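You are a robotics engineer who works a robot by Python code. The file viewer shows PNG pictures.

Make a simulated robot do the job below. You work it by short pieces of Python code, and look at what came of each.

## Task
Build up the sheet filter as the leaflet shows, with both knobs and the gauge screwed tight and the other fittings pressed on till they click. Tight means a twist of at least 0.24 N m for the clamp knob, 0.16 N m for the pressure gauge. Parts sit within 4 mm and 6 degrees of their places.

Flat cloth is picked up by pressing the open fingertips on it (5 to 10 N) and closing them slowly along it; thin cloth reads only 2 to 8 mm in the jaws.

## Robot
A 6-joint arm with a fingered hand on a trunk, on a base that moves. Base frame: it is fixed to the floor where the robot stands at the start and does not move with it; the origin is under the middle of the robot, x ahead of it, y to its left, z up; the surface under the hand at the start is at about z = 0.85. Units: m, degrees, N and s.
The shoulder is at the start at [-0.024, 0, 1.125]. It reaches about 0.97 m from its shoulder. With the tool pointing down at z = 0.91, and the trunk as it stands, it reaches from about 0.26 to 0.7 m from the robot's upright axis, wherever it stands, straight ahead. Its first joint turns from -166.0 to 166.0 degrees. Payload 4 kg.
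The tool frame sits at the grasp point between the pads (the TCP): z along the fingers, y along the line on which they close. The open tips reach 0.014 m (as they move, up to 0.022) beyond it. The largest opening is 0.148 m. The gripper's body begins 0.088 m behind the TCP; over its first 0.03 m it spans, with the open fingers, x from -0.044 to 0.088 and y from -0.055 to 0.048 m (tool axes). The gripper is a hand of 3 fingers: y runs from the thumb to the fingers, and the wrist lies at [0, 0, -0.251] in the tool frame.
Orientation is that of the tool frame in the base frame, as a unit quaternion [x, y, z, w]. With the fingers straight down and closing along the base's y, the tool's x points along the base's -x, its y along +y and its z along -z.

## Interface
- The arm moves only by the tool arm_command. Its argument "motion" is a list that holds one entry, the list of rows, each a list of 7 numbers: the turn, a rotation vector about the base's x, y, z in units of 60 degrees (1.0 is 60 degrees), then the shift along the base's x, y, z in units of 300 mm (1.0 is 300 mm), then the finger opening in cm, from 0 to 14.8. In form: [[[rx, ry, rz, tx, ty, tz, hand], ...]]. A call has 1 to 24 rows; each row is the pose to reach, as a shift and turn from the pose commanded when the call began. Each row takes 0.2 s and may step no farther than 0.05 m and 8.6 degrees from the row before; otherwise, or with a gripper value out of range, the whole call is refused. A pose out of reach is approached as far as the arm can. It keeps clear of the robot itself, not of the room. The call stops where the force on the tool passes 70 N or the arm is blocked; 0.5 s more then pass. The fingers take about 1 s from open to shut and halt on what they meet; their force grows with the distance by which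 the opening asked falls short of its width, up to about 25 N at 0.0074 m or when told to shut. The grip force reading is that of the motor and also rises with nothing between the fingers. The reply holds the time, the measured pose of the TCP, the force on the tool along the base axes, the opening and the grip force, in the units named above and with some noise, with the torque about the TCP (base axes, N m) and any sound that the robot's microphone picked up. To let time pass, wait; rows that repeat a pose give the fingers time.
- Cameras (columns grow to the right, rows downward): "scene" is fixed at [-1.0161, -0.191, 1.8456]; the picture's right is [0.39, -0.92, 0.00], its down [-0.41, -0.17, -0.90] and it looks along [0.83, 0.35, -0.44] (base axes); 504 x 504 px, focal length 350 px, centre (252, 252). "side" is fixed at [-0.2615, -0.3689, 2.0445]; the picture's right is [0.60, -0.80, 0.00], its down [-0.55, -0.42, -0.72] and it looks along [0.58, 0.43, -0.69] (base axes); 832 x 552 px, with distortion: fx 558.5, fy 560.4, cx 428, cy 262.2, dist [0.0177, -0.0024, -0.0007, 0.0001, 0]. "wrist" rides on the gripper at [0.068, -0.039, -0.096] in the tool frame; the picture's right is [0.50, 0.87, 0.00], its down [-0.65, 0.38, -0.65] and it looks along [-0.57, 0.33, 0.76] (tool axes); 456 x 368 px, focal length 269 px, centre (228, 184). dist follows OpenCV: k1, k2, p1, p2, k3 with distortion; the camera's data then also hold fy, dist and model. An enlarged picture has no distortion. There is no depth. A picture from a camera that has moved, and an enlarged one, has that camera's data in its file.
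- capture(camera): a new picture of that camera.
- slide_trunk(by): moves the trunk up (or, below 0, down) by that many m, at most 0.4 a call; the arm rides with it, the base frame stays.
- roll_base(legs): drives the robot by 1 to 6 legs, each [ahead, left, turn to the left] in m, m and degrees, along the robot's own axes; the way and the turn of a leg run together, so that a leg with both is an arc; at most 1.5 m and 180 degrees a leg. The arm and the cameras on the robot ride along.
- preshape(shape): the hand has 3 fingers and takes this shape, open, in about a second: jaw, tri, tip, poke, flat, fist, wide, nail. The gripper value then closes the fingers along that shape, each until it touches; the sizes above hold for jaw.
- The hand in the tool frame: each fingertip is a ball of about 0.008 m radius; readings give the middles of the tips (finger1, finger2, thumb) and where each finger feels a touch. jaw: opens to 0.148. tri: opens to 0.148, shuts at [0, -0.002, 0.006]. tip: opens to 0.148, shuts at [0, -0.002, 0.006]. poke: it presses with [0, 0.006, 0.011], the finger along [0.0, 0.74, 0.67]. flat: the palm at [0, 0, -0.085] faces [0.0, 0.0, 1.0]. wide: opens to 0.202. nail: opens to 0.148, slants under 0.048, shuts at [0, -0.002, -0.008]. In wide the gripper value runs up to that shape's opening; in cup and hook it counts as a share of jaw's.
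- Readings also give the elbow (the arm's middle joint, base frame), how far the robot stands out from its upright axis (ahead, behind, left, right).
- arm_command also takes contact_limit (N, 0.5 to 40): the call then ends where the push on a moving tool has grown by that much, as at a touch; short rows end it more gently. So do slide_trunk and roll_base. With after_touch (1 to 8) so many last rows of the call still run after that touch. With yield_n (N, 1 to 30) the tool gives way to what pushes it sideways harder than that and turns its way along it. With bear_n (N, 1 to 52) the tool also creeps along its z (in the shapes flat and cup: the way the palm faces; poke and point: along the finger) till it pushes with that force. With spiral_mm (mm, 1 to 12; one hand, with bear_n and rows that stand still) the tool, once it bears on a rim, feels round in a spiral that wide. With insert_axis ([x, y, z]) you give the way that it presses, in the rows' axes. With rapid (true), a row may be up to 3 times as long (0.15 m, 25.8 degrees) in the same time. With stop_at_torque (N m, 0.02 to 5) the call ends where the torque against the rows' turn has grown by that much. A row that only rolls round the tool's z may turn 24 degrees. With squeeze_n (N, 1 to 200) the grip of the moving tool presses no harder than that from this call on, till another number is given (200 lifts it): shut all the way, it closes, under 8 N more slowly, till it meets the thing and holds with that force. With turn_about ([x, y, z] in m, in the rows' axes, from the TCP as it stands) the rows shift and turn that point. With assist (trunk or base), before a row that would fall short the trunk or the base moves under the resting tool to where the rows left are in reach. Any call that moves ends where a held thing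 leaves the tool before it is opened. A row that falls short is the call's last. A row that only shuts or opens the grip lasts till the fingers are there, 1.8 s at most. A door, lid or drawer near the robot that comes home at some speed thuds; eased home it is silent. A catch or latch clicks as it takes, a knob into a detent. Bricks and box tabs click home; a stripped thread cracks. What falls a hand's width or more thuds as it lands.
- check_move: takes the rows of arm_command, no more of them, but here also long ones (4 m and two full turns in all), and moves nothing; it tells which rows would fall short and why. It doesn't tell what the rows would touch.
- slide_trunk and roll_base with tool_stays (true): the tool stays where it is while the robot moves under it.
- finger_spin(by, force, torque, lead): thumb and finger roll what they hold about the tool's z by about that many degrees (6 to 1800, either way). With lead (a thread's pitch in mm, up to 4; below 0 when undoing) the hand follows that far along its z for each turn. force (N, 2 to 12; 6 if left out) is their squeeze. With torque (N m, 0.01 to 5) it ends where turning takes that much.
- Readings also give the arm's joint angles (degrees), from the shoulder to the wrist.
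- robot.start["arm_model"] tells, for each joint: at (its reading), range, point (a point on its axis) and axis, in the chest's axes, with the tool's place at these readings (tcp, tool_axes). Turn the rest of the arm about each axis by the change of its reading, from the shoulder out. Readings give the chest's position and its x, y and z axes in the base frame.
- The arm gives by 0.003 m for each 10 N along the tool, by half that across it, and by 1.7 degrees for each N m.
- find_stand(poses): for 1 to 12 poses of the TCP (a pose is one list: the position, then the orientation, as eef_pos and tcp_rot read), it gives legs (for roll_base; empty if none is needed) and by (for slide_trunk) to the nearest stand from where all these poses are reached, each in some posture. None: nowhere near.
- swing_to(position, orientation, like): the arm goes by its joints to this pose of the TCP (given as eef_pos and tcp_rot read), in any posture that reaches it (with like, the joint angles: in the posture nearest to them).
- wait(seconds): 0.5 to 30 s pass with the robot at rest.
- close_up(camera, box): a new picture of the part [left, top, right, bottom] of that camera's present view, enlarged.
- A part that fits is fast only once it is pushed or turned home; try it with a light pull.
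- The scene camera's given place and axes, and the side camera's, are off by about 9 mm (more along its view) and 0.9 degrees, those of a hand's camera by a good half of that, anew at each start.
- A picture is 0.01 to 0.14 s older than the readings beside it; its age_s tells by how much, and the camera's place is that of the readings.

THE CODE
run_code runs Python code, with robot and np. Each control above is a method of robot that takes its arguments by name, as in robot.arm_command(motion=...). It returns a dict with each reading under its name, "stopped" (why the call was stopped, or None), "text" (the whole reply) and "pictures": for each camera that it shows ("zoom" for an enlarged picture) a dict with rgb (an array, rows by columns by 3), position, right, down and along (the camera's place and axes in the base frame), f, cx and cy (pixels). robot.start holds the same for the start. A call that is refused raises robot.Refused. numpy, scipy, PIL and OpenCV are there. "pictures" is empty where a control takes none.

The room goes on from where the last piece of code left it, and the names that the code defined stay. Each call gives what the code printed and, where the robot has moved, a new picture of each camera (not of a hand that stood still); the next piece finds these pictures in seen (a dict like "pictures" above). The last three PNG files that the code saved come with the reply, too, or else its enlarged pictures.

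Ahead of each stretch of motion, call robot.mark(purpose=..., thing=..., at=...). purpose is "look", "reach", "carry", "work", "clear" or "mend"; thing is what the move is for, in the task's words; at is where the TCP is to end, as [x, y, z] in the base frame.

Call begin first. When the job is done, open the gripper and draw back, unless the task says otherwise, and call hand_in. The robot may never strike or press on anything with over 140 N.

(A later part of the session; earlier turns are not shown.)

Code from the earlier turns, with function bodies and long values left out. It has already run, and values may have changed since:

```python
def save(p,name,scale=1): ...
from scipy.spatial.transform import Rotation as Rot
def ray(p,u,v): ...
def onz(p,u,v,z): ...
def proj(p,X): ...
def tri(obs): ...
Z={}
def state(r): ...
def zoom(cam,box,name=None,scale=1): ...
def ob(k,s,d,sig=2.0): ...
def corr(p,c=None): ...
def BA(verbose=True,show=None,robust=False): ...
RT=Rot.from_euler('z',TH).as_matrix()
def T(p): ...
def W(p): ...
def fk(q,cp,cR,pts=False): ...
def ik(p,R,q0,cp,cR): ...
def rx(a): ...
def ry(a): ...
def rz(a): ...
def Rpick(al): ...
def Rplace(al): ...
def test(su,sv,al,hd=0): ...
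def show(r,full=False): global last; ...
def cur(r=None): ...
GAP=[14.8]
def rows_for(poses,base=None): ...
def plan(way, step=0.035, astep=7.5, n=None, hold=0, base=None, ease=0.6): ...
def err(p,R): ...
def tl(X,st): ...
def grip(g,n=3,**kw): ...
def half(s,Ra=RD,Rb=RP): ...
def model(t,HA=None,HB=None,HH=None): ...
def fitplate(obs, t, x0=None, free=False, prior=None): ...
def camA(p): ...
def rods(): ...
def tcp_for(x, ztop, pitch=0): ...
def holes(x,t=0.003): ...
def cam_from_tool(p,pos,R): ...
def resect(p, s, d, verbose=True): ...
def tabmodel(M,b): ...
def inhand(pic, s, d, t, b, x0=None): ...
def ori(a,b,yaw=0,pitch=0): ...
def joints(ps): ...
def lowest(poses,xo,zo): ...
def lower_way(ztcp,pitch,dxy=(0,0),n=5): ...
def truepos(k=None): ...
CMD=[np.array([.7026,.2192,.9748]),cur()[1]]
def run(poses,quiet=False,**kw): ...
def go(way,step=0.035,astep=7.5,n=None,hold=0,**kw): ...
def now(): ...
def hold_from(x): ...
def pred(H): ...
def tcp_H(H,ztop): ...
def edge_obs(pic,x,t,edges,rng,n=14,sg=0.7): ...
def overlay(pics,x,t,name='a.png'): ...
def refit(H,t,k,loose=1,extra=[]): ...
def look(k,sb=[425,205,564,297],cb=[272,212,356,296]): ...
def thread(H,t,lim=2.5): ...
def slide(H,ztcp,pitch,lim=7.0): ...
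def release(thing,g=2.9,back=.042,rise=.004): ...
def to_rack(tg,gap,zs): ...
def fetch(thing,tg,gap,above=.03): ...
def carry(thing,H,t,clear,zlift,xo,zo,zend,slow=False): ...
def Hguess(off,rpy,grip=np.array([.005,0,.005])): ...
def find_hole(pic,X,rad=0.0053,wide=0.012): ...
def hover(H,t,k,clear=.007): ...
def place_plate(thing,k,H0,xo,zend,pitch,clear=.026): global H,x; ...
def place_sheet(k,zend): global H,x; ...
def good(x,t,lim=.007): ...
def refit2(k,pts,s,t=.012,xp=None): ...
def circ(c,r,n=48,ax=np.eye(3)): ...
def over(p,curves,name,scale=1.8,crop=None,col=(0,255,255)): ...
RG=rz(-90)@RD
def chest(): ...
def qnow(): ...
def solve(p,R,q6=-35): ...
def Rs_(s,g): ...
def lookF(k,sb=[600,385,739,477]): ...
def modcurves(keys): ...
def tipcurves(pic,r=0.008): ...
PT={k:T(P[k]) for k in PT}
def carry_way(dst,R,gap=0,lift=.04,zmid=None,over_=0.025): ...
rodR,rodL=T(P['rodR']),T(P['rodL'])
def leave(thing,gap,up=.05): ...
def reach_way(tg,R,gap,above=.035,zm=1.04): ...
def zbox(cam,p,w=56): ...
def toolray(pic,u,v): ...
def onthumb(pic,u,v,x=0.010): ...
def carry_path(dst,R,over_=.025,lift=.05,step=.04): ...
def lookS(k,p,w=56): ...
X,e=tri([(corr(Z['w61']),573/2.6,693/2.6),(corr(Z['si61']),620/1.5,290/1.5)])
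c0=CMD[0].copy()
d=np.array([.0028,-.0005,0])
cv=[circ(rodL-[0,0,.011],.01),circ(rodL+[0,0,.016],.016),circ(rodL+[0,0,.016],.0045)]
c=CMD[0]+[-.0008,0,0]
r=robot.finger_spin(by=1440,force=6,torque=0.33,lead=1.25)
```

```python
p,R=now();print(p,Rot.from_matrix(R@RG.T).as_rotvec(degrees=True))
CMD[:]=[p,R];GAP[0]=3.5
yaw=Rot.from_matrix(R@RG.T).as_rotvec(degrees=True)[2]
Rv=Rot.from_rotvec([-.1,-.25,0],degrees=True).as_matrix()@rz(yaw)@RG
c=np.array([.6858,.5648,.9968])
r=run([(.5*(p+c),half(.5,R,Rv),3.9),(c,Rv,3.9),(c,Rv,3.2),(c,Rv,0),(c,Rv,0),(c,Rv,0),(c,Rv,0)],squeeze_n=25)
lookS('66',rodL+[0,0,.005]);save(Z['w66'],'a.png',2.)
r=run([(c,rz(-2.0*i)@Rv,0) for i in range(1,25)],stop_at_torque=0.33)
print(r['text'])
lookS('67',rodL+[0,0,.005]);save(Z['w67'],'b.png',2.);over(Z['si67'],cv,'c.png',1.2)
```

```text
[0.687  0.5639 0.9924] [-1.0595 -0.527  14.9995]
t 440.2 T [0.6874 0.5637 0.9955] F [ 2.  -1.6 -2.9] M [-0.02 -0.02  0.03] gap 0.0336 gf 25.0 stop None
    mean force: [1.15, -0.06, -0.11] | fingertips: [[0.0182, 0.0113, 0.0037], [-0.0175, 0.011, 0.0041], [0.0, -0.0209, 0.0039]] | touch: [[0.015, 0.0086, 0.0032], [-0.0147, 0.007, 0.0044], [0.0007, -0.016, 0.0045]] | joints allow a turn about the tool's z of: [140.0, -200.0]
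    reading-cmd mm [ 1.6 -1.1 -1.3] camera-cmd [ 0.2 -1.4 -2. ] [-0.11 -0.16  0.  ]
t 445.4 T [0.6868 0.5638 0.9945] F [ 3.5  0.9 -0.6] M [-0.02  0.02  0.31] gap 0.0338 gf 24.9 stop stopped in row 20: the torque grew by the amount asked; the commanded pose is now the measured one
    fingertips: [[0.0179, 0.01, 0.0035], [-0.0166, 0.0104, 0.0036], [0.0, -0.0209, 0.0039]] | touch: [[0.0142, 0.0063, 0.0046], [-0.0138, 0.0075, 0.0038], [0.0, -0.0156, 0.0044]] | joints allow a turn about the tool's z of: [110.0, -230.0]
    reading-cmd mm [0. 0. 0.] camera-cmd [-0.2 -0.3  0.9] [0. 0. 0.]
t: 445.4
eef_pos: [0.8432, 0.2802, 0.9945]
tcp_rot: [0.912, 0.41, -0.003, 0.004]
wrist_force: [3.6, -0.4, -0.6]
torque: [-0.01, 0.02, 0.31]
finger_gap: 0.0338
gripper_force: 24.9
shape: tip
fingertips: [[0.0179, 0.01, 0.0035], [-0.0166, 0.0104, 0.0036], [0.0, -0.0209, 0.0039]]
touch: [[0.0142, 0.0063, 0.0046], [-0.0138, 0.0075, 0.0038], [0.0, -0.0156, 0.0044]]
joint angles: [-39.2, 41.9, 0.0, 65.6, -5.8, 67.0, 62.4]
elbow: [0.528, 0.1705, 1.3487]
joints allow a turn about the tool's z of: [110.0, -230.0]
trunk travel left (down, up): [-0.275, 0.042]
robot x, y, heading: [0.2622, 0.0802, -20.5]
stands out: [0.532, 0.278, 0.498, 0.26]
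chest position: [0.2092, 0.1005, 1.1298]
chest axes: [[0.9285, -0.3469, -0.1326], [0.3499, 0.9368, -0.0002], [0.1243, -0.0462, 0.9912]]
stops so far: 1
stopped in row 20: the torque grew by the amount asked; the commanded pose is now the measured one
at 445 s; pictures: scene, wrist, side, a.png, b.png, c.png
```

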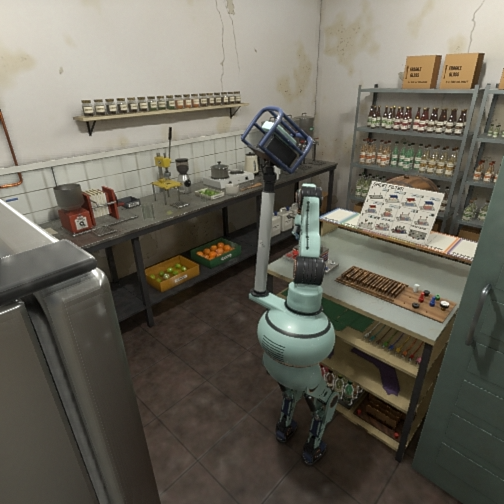

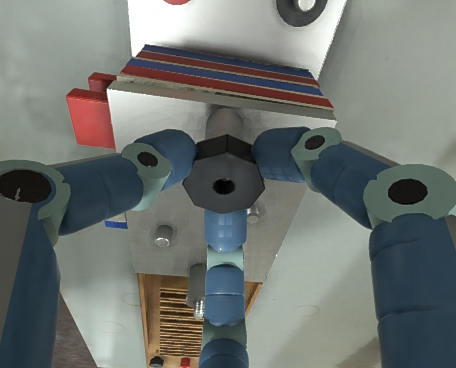

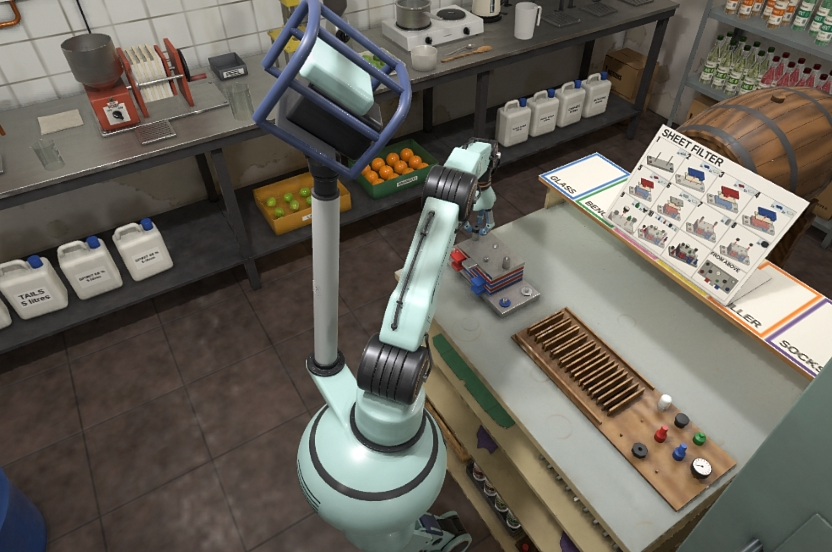

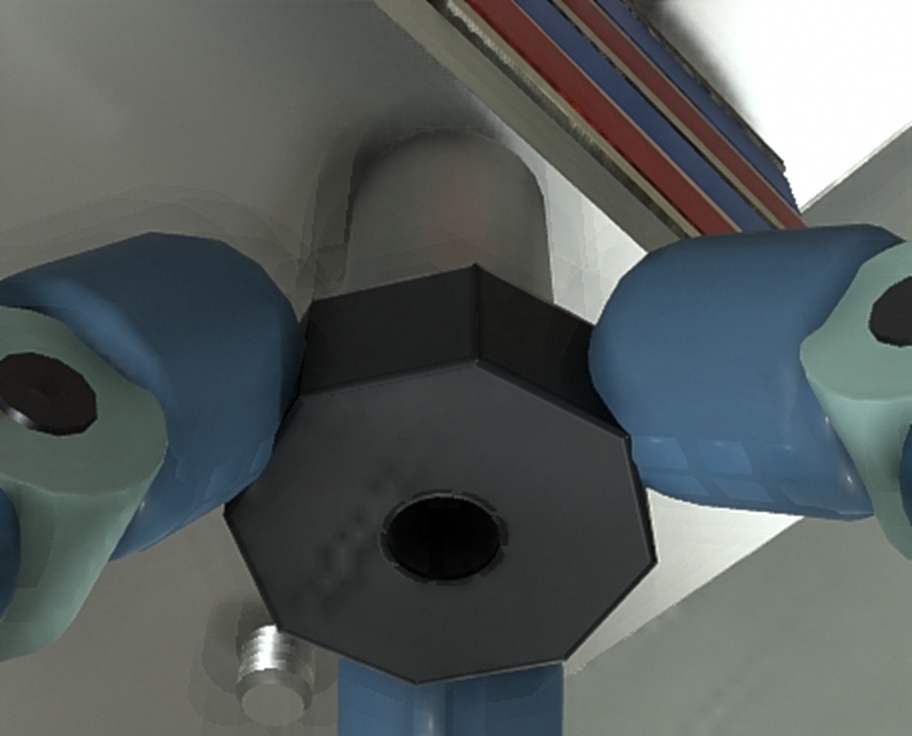

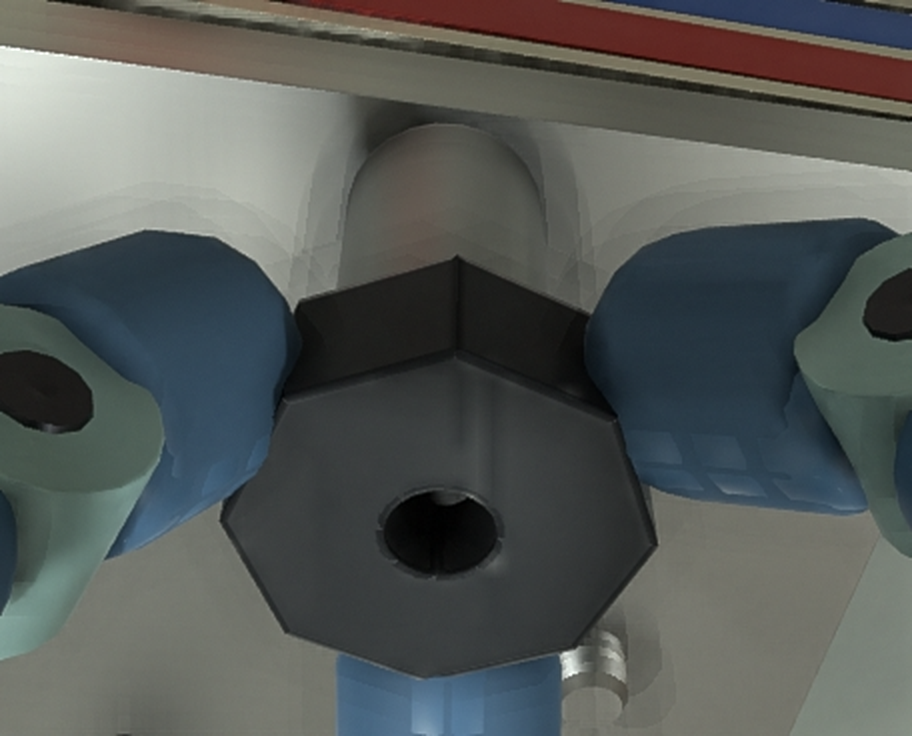

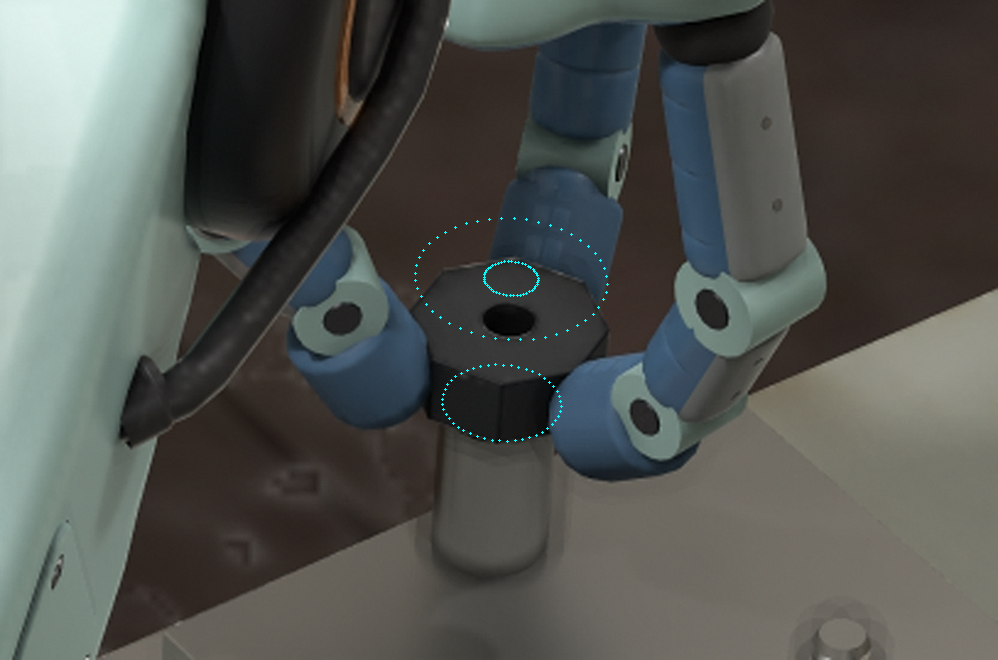

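```python
def leave(thing,gap,up=.05,g0=None):
    p,R=CMD
    robot.mark(purpose='clear',thing=thing,at=W(p+[0,0,up]).tolist())
    return run([(p,R,g0 or gap-.6),(p,R,gap),(p+[0,0,.002],R,gap),(p+[0,0,.012],R,gap),(p+[0,0,.012+(up-.012)*.5],R,gap),(p+[0,0,up],R,gap)],quiet=True)
r=leave('first clamp knob',4.4,.04)
tg=PT['knob2']+[0,0,-.0012]-np.array([.002,.001,-.0005])
robot.mark(purpose='reach',thing='second clamp knob',at=W(tg).tolist())
ps=plan(reach_way(tg,RG,4.4,.028),step=.044,base=tuple(CMD));print(len(ps));joints(ps)
r=run(ps,quiet=True)
lookF('68');Z['si68f']=zoom('side',[425,205,564,297])
over(Z['w68'],modcurves(['knob2','red','blue','gauge'])+tipcurves(Z['w68']),'a.png',2.6);save(Z['si68f'],'c.png',1.3)
```

```text
t 448.2 T [0.6871 0.5623 1.0357] F [-0.   0.1 -0.2] M [-0.02  0.   -0.01] gap 0.0445 gf 0.1 stop None
    reading-cmd mm [ 0.4 -1.5  1.2] camera-cmd [ 0.2 -0.7  2.6] [-0.08  0.08 -0.51]
20
max joint step [5. 5. 8. 1. 3. 7.] min|J5| 44.0 end [ 37.  36.  94.   7.  44. -41.] 0.0
t 452.7 T [ 0.6271 -0.1522  0.9042] F [-1.  -0.2  0.5] M [-0.01 -0.    0.02] gap 0.0445 gf 0.0 stop None
    reading-cmd mm [-2.4 -0.8 -0.3] camera-cmd [-2.3 -0.4  1.3] [-0.09  0.06 -0.51]
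at 453 s; pictures: scene, wrist, side, a.png, c.png
```

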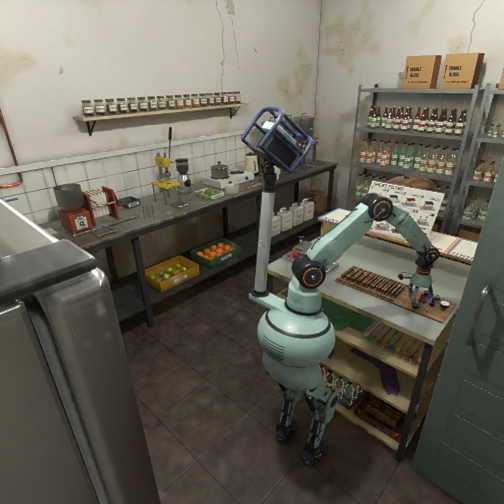

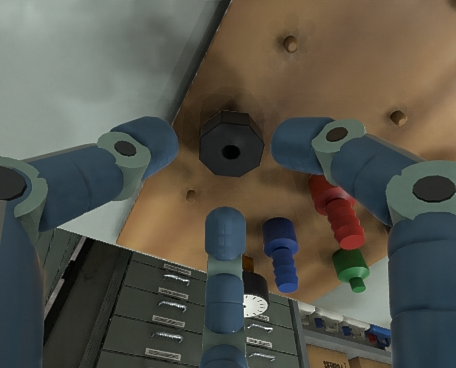

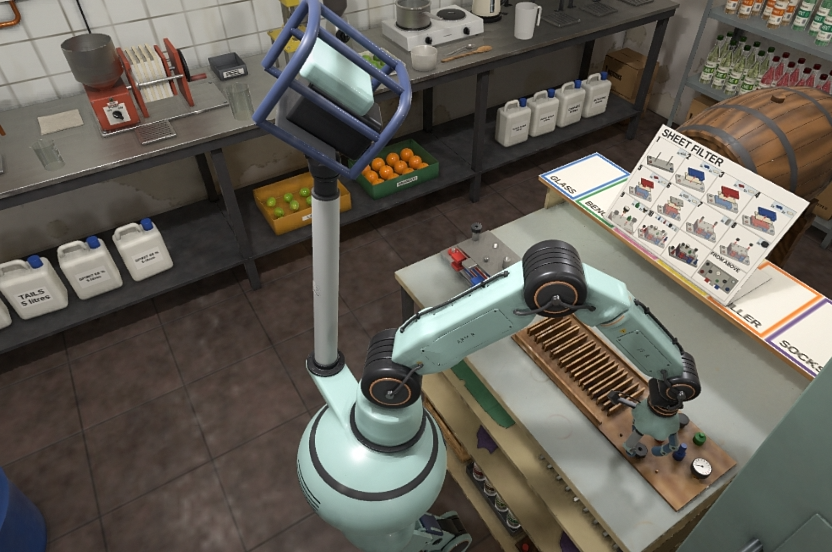

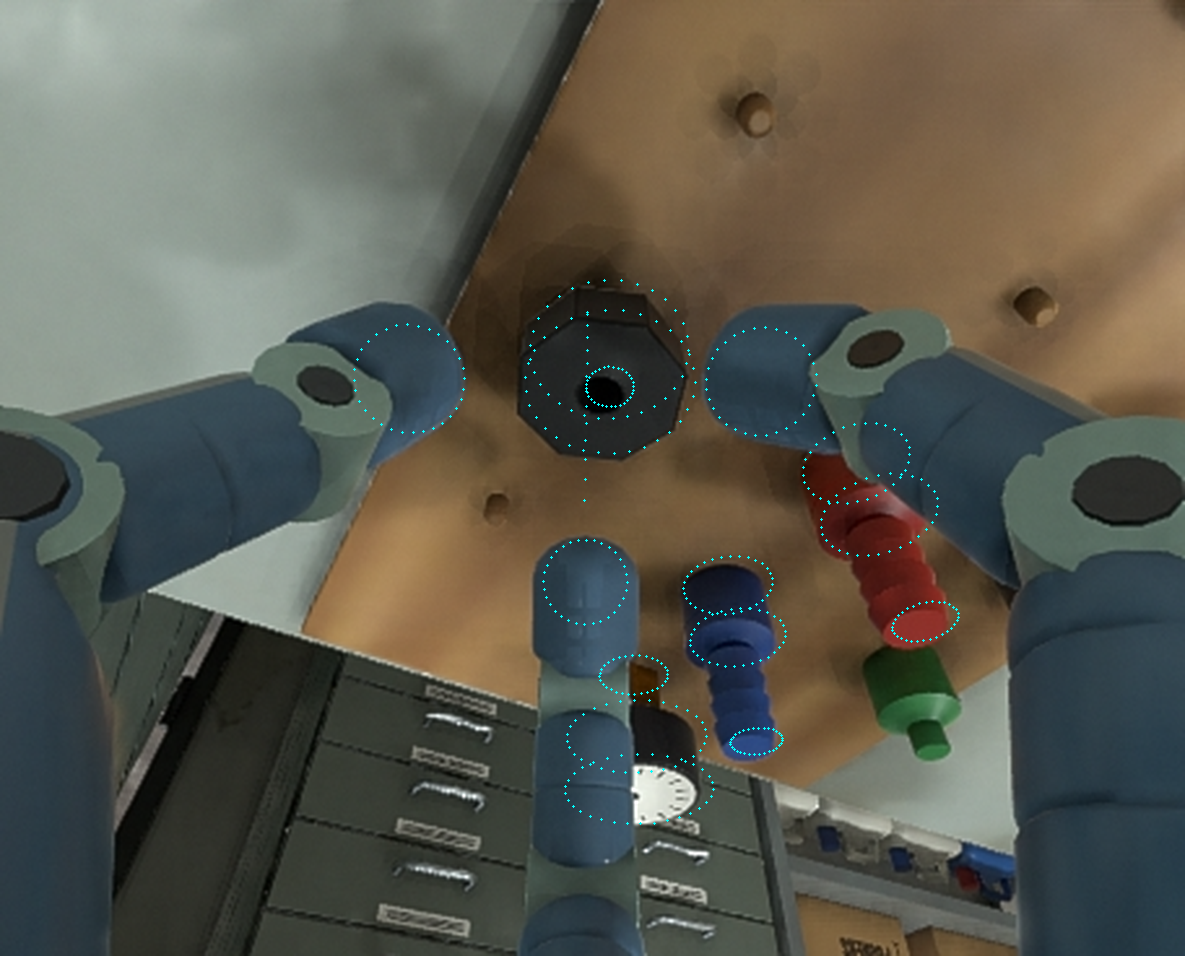

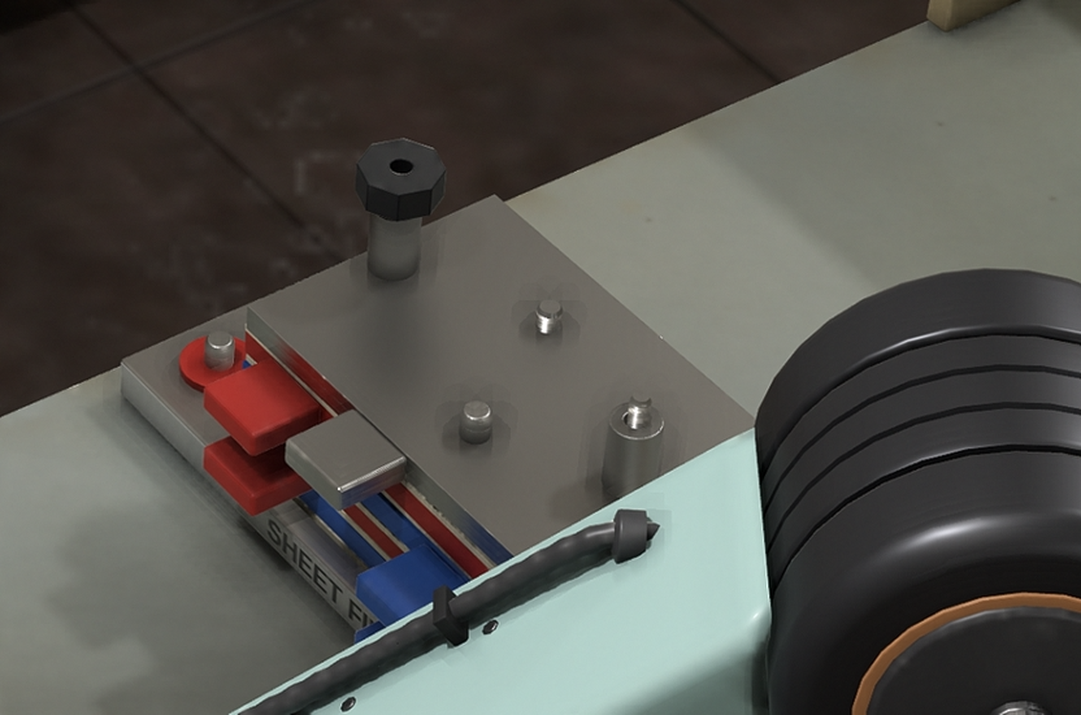

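```python
tg=tg+[.0027,.0012,-.0005]
r=go([(tg+[0,0,.016],RG,4.4),(tg,RG,4.4)],step=.007,contact_limit=3.0,quiet=True)
assert not r['stopped']
r=run([(tg,RG,g) for g in (3.9,3.3,2.6,0,0,0)],squeeze_n=12)
assert 0.028<r['finger_gap']<0.038
lookF('69');save(Z['w69'],'c.png',2)
dst=np.array([.6892,.4212,1.0145])
robot.mark(purpose='carry',thing='second clamp knob',at=W([rodR[0],rodR[1],1.003]).tolist())
ps=carry_path(dst,RG,.022);print(len(ps));joints(ps)
r=run(ps)
lookS('70',rodR+[0,0,.005])
cv=[circ(rodR,.004),circ(rodR-[0,0,.011],.01),circ(rodR-[0,0,.041],.01),circ(rodR+[0,0,.026],.016),circ(rodR+[0,0,.026],.0045)]
over(Z['w70'],cv,'a.png',2.6);over(Z['si70'],cv,'b.png',1.5)
```

```text
t 454.5 T [ 0.6315 -0.1514  0.8762] F [-0.1 -0.  -0.1] M [-0.01 -0.01  0.  ] gap 0.0445 gf 0.1 stop None
    reading-cmd mm [-0.7 -1.2  0.2] camera-cmd [-2.3  0.3  0.7] [-0.19  0.13 -0.51]
t 456.2 T [ 0.6317 -0.1518  0.8763] F [ 0.2 -1.1 -0.1] M [ 0.02 -0.02 -0.01] gap 0.0349 gf 12.2 stop None
    mean force: [-0.16, -0.06, -0.16] | fingertips: [[0.0186, 0.0106, 0.0039], [-0.0192, 0.0111, 0.0043], [-0.0002, -0.0223, 0.0042]] | touch: [[0.0132, 0.0076, 0.0033], [-0.0136, 0.0092, 0.0036], [-0.0012, -0.0165, 0.0036]] | joints allow a turn about the tool's z of: [210.0, -130.0]
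    reading-cmd mm [-0.5 -1.6  0.3] camera-cmd [-2.2 -0.1  0.7] [-0.19  0.13 -0.51]
21
max joint step [5. 4. 4. 1. 3. 5.] min|J5| 41.0 end [-27.  28.  86.  -4.  59.  30.] 0.0
t 460.9 T [0.6859 0.4206 1.0182] F [ 0.1 -0.4 -0.2] M [-0.01  0.01 -0.01] gap 0.0334 gf 11.9 stop None
    fingertips: [[0.0187, 0.0113, 0.0043], [-0.0192, 0.0111, 0.0043], [-0.0001, -0.022, 0.0053]] | touch: [[0.0128, 0.009, 0.0043], [-0.0139, 0.0097, 0.0042], [-0.0005, -0.0174, 0.0046]] | joints allow a turn about the tool's z of: [140.0, -200.0]
    reading-cmd mm [-3.3 -0.6  3.7] camera-cmd [-5.4 -1.   3.3] [-0.19  0.13 -0.51]
at 461 s; pictures: scene, wrist, side, c.png, a.png, b.png
```

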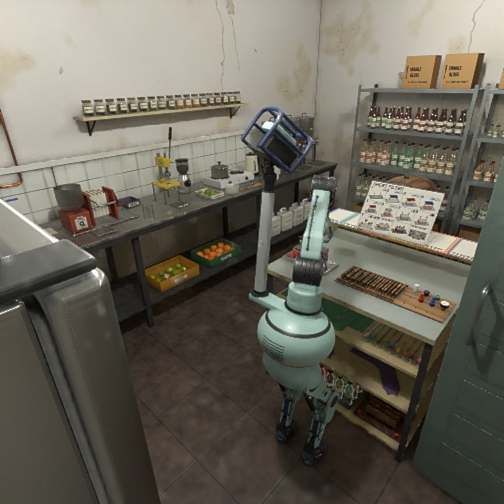

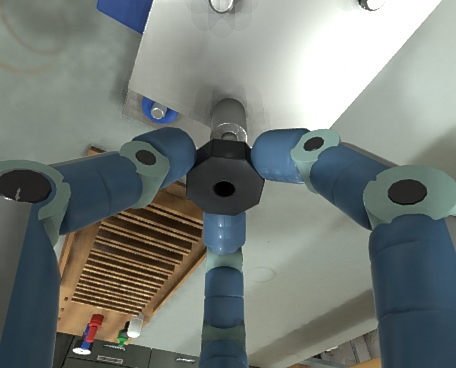

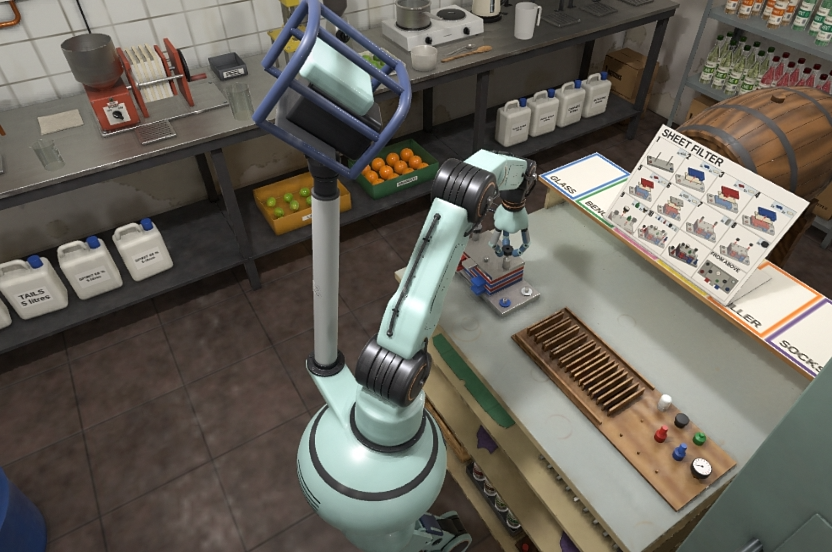

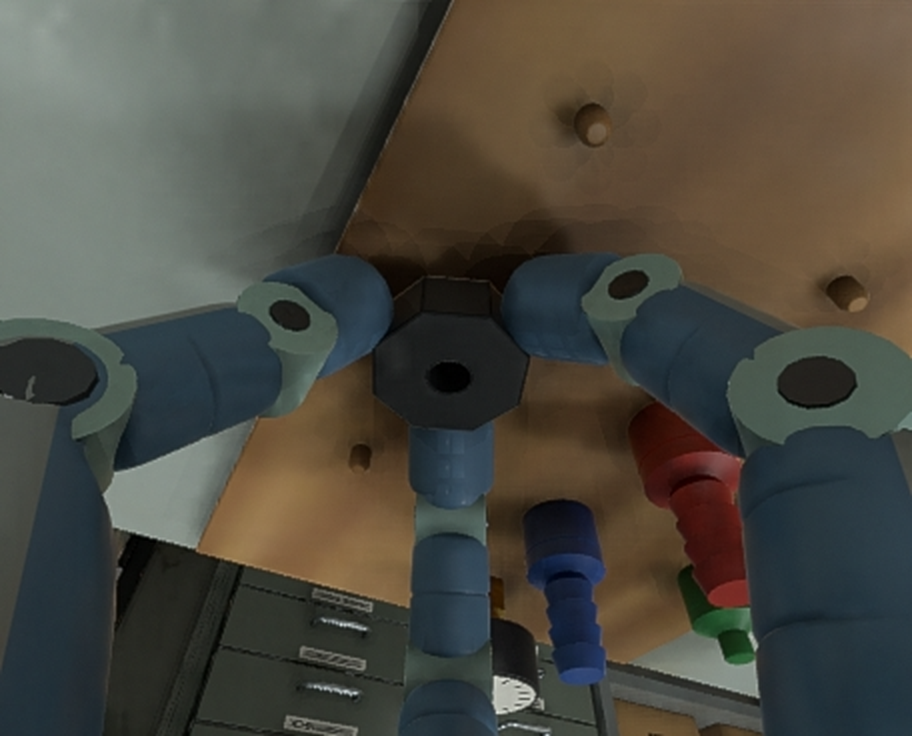

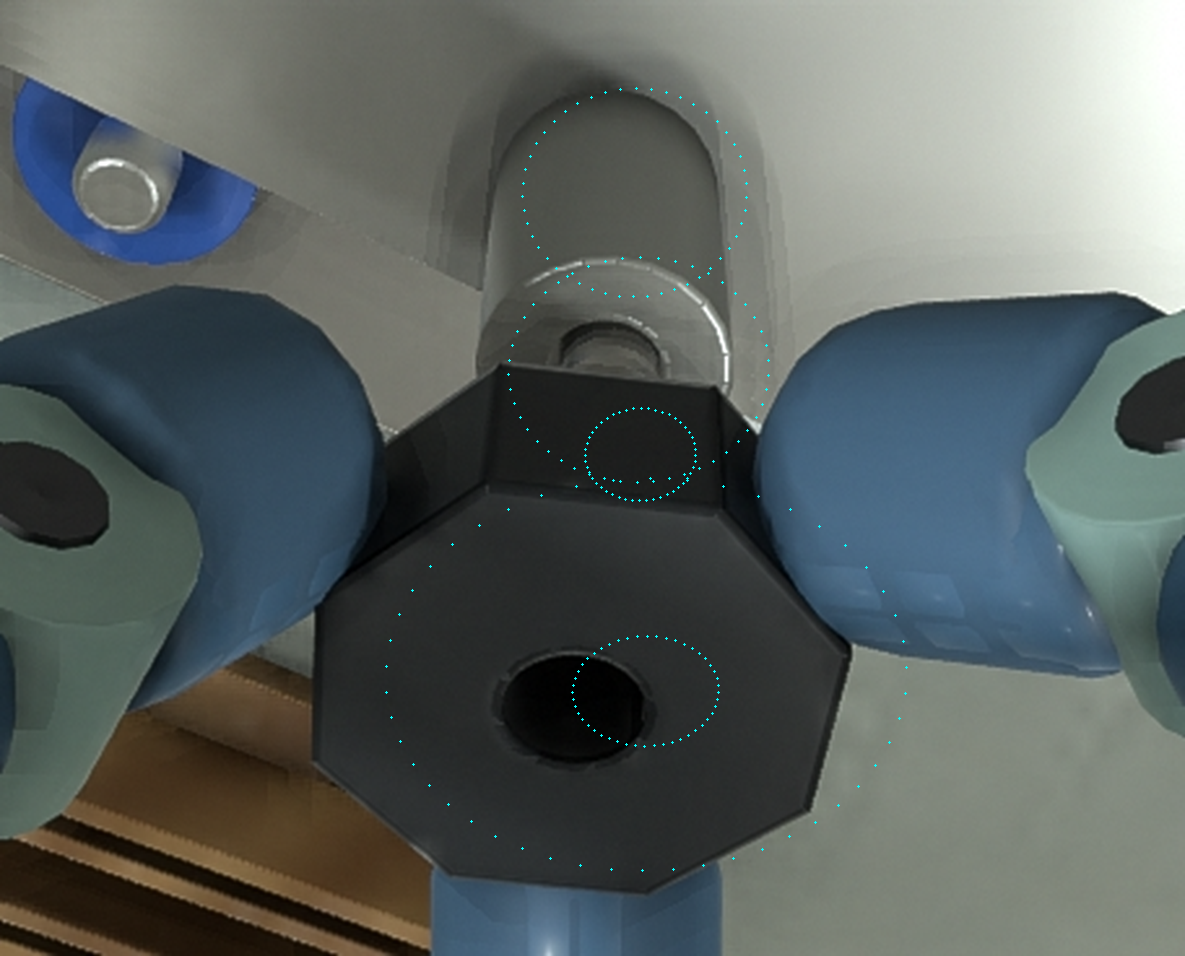

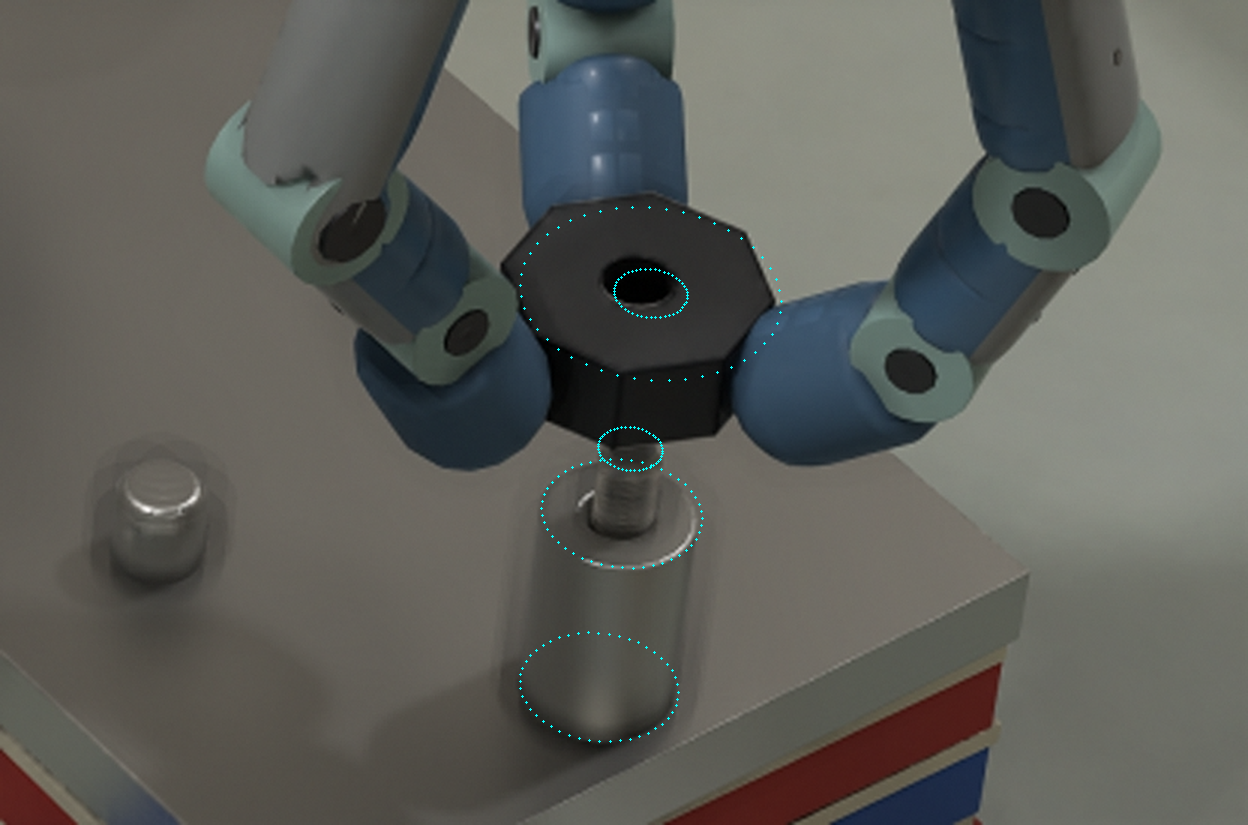

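```python
c0=CMD[0].copy();d=np.array([.0008,.0003,0])
r=go([(c0+d+[0,0,-.003],RG,0),(c0+d+[0,0,-.008],RG,0),(c0+d+[0,0,-.018],RG,0)],step=.002,contact_limit=3.0)
lookS('71',rodR+[0,0,.005])
cv=[circ(rodR-[0,0,.011],.01),circ(rodR+[0,0,.0125],.016),circ(rodR+[0,0,.0125],.0045)]
over(Z['w71'],cv,'a.png',2.);over(Z['si71'],cv,'b.png',1.5);print(CMD[0])
```

```text
t 463.3 T [0.6884 0.4215 1.0013] F [-1.8 -1.7  0.1] M [0.01 0.01 0.02] gap 0.0332 gf 12.3 stop stopped in row 10: the force on the tool changed by as much as was asked; the commanded pose now lies on the row's line, as far along as the tool got
    fingertips: [[0.0176, 0.0097, 0.0046], [-0.0192, 0.0111, 0.0043], [-0.0001, -0.022, 0.0053]] | touch: [[0.0133, 0.0084, 0.0037], [-0.013, 0.0095, 0.0033], [-0.0011, -0.0175, 0.0052]] | joints allow a turn about the tool's z of: [140.0, -200.0]
    reading-cmd mm [-1.6 -0.   0. ] camera-cmd [-1.8  0.5 -0. ] [-0.12  0.22 -0.6 ]
[0.69   0.4215 1.0013]
at 463 s; pictures: scene, wrist, side, a.png, b.png
```

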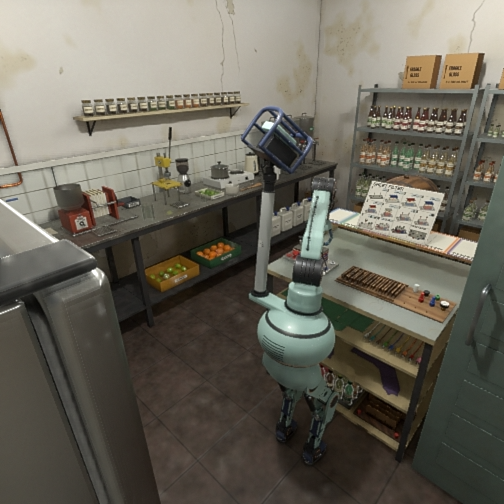

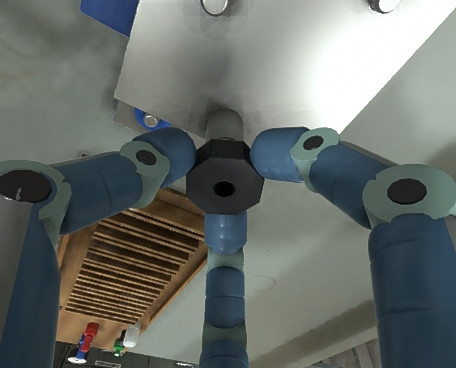

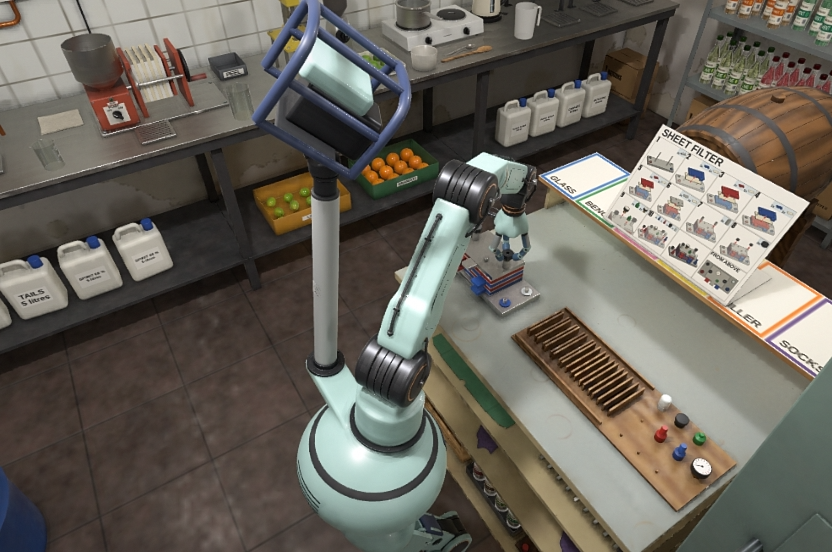

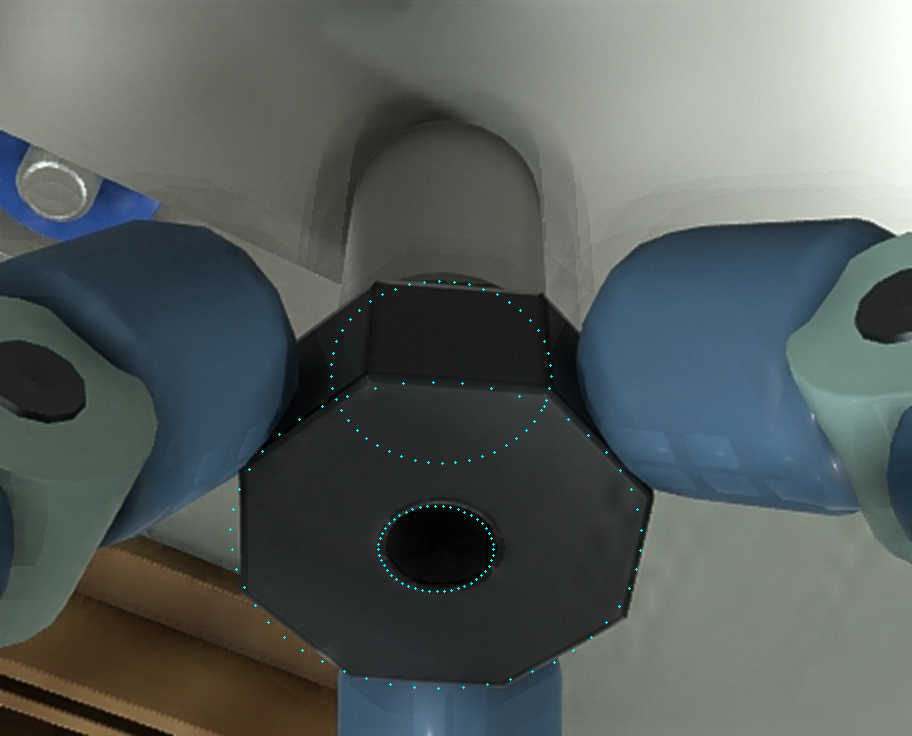

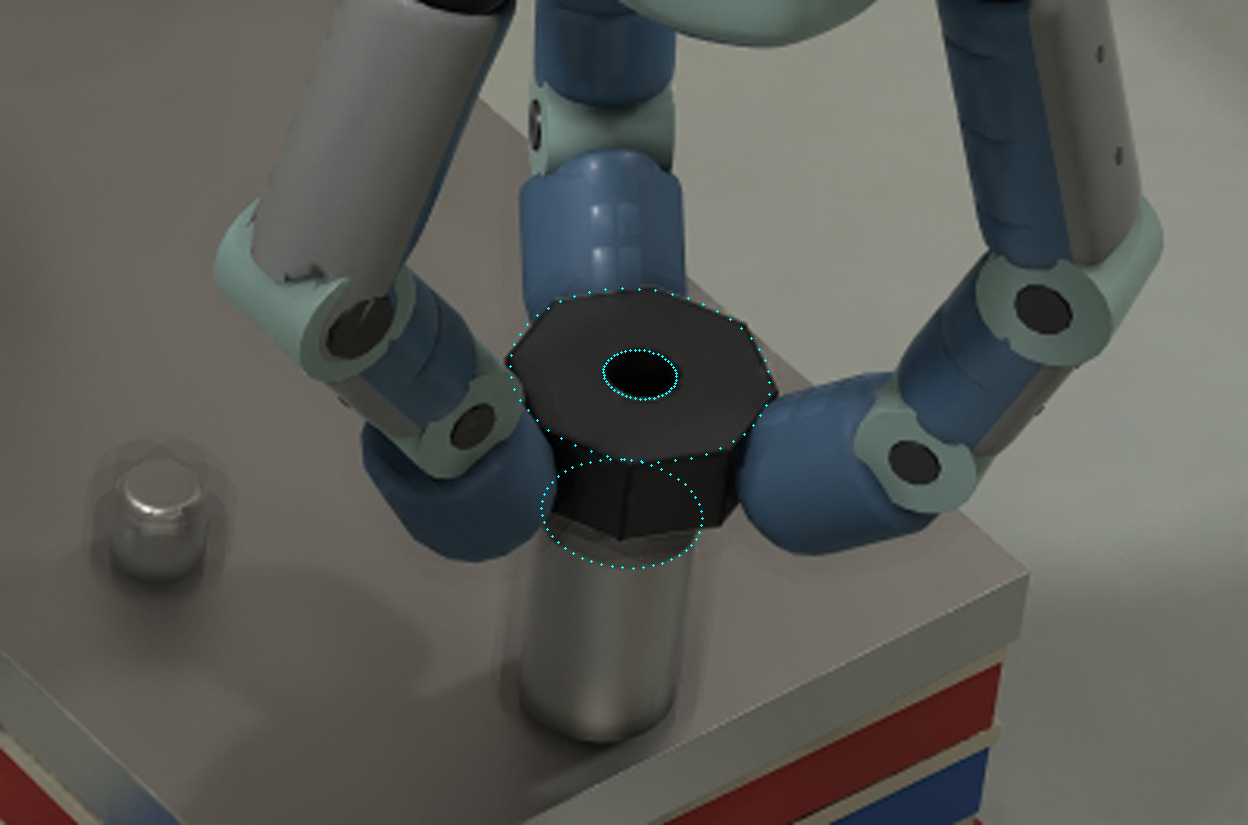

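```python
robot.mark(purpose='work',thing='second clamp knob',at=W([rodR[0],rodR[1],.996]).tolist())
def roll(deg,gap,rate=22.,dz=0,pre=[],post=[],**kw):
    # roll about the tool's z (positive = clockwise from above); pre/post: gaps for rows before/after
    n=int(np.ceil(abs(deg)/rate))+1
    w=np.ones(n);w[0]=w[-1]=.5;a=np.cumsum(w)/w.sum()
    p,R=CMD;ax=RT@R[:,2]
    rows=[[0,0,0,0,0,0,float(g)] for g in pre]
    rows+=[[*map(float,ax*deg*s/60),0,0,float(dz*s/.3),float(gap)] for s in a]
    rows+=[rows[-1][:6]+[float(g)] for g in post]
    r=robot.arm_command(motion=[rows],**kw);show(r);GAP[0]=rows[-1][6]
    ex=[l for l in r['text'].split('\n') if any(s in l for s in ('sound','hear','click','crack','joints allow','mean'))];print('   ',ex,r['joint angles'][-1])
    if r['stopped']: CMD[:]=[cur()[0] if 'measured' in r['text'] else p,cur()[1]]
    else: CMD[:]=[p+[0,0,dz],Rot.from_rotvec(R[:,2]*deg,degrees=True).as_matrix()@R]
    return r
c=CMD[0]+[-.0007,-.0006,0]
r=run([(c,RG,0)]*2,bear_n=3.0)
r=roll(130,0,rate=16,bear_n=3.0,stop_at_torque=0.2)
lookS('72',rodR+[0,0,.005]);over(Z['w72'],cv,'a.png',2.);over(Z['si72'],cv,'b.png',1.5);print(CMD[0],now()[0])
```

```text
t 463.9 T [0.6882 0.4214 1.0011] F [-0.6 -1.2  2.9] M [0.02 0.02 0.03] gap 0.033 gf 11.6 stop None
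    fingertips: [[0.0175, 0.0109, 0.0036], [-0.0192, 0.0111, 0.0043], [-0.0001, -0.022, 0.0053]] | touch: [[0.0132, 0.0094, 0.0038], [-0.0142, 0.0093, 0.0038], [-0.0024, -0.0157, 0.0053]] | joints allow a turn about the tool's z of: [140.0, -200.0]
    reading-cmd mm [-1.1  0.5 -0.2] camera-cmd [-1.3  0.9  0. ] [-0.19  0.13 -0.51]
t 466.3 T [0.6899 0.421  1.    ] F [ 0.8 -1.3  1.6] M [-0.01 -0.    0.02] gap 0.0328 gf 11.9 stop None
    ["joints allow a turn about the tool's z of: [10.0, -330.0]"] 160.3
[0.6893 0.4209 1.0013] [0.6896 0.4202 1.0001]
at 466 s; pictures: scene, wrist, side, a.png, b.png
```

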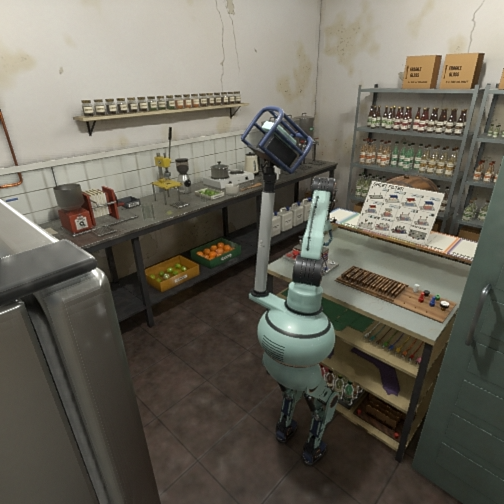

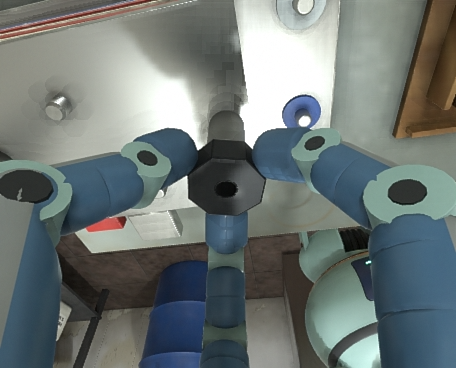

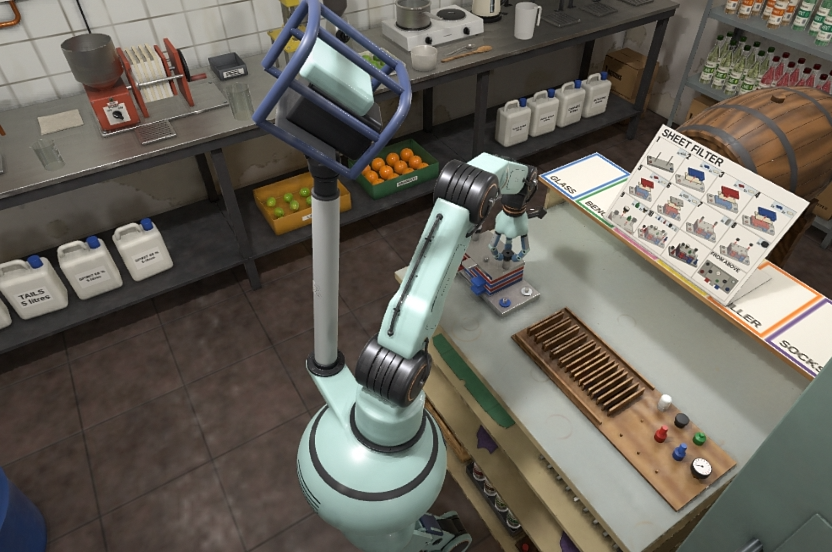

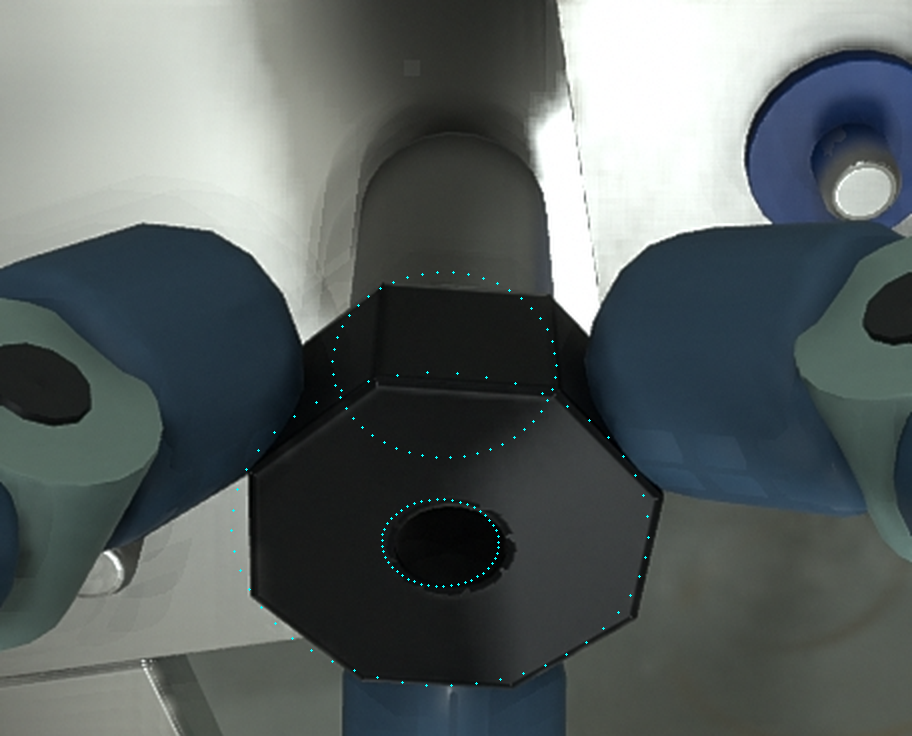

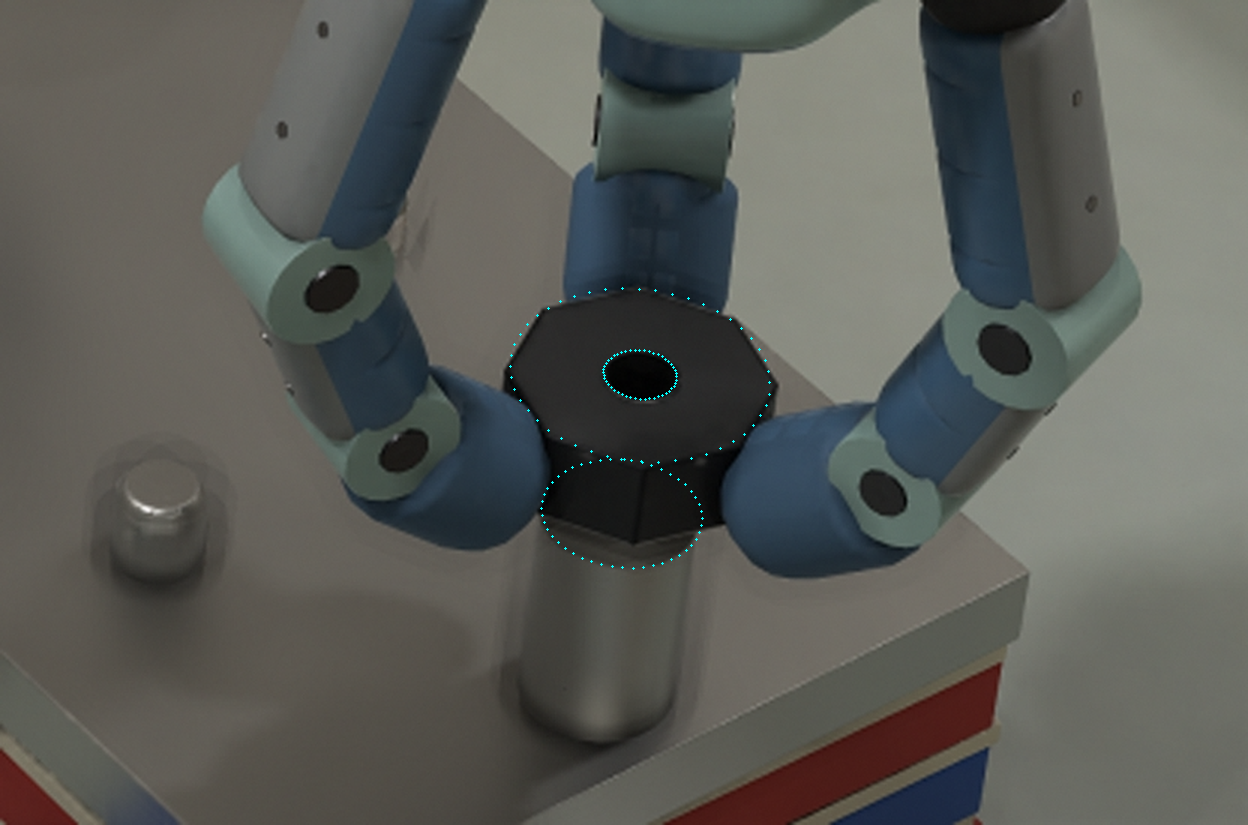

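```python
CMD[0]=np.array([.6893,.4209,1.0002])
for i in range(3):
    r=roll(-315,4.3,rate=22,pre=[4.3],post=[0,0],dz=(0.0004 if i==0 else 0))
    assert not r['stopped'] and 0.028<r['finger_gap']<0.038
    try: r=roll(315,0,rate=22,dz=-.0013,stop_at_torque=0.15)
    except robot.Refused as e:
        print('refused',e);r=roll(315,0,rate=22,bear_n=2.0,stop_at_torque=0.15);CMD[0][2]=now()[0][2]
    lookS('73%d'%i,rodR+[0,0,.005]);over(Z['si73%d'%i],cv,'abc'[i]+'.png',1.2)
    if r['stopped']: break
```

```text
t 472.0 T [0.6884 0.4211 1.0003] F [ 1.7 -0.1 -1. ] M [-0.02 -0.03 -0.01] gap 0.0286 gf 8.8 stop None
    ['mean force: [0.73, -0.28, 0.36]', "joints allow a turn about the tool's z of: [320.0, -10.0]"] -155.0
t 475.7 T [0.6891 0.4229 0.999 ] F [1.6 0.9 0.4] M [-0.02 -0.02  0.03] gap 0.0289 gf 8.7 stop None
    ["joints allow a turn about the tool's z of: [10.0, -330.0]"] 160.2
t 481.3 T [0.6877 0.421  0.9976] F [ 1.  -0.1 -0.5] M [ 0.03 -0.02  0.03] gap 0.027 gf 8.6 stop None
    ['mean force: [0.04, -0.42, 0.37]', "joints allow a turn about the tool's z of: [320.0, -10.0]"] -154.7
Traceback (most recent call last):
  File "code112", line 5, in <module>
    assert not r['stopped'] and 0.028<r['finger_gap']<0.038
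           ^^^^^^^^^^^^^^^^^^^^^^^^^^^^^^^^^^^^^^^^^^^^^^^^
AssertionError
at 481 s; pictures: scene, wrist, side, a.png
```

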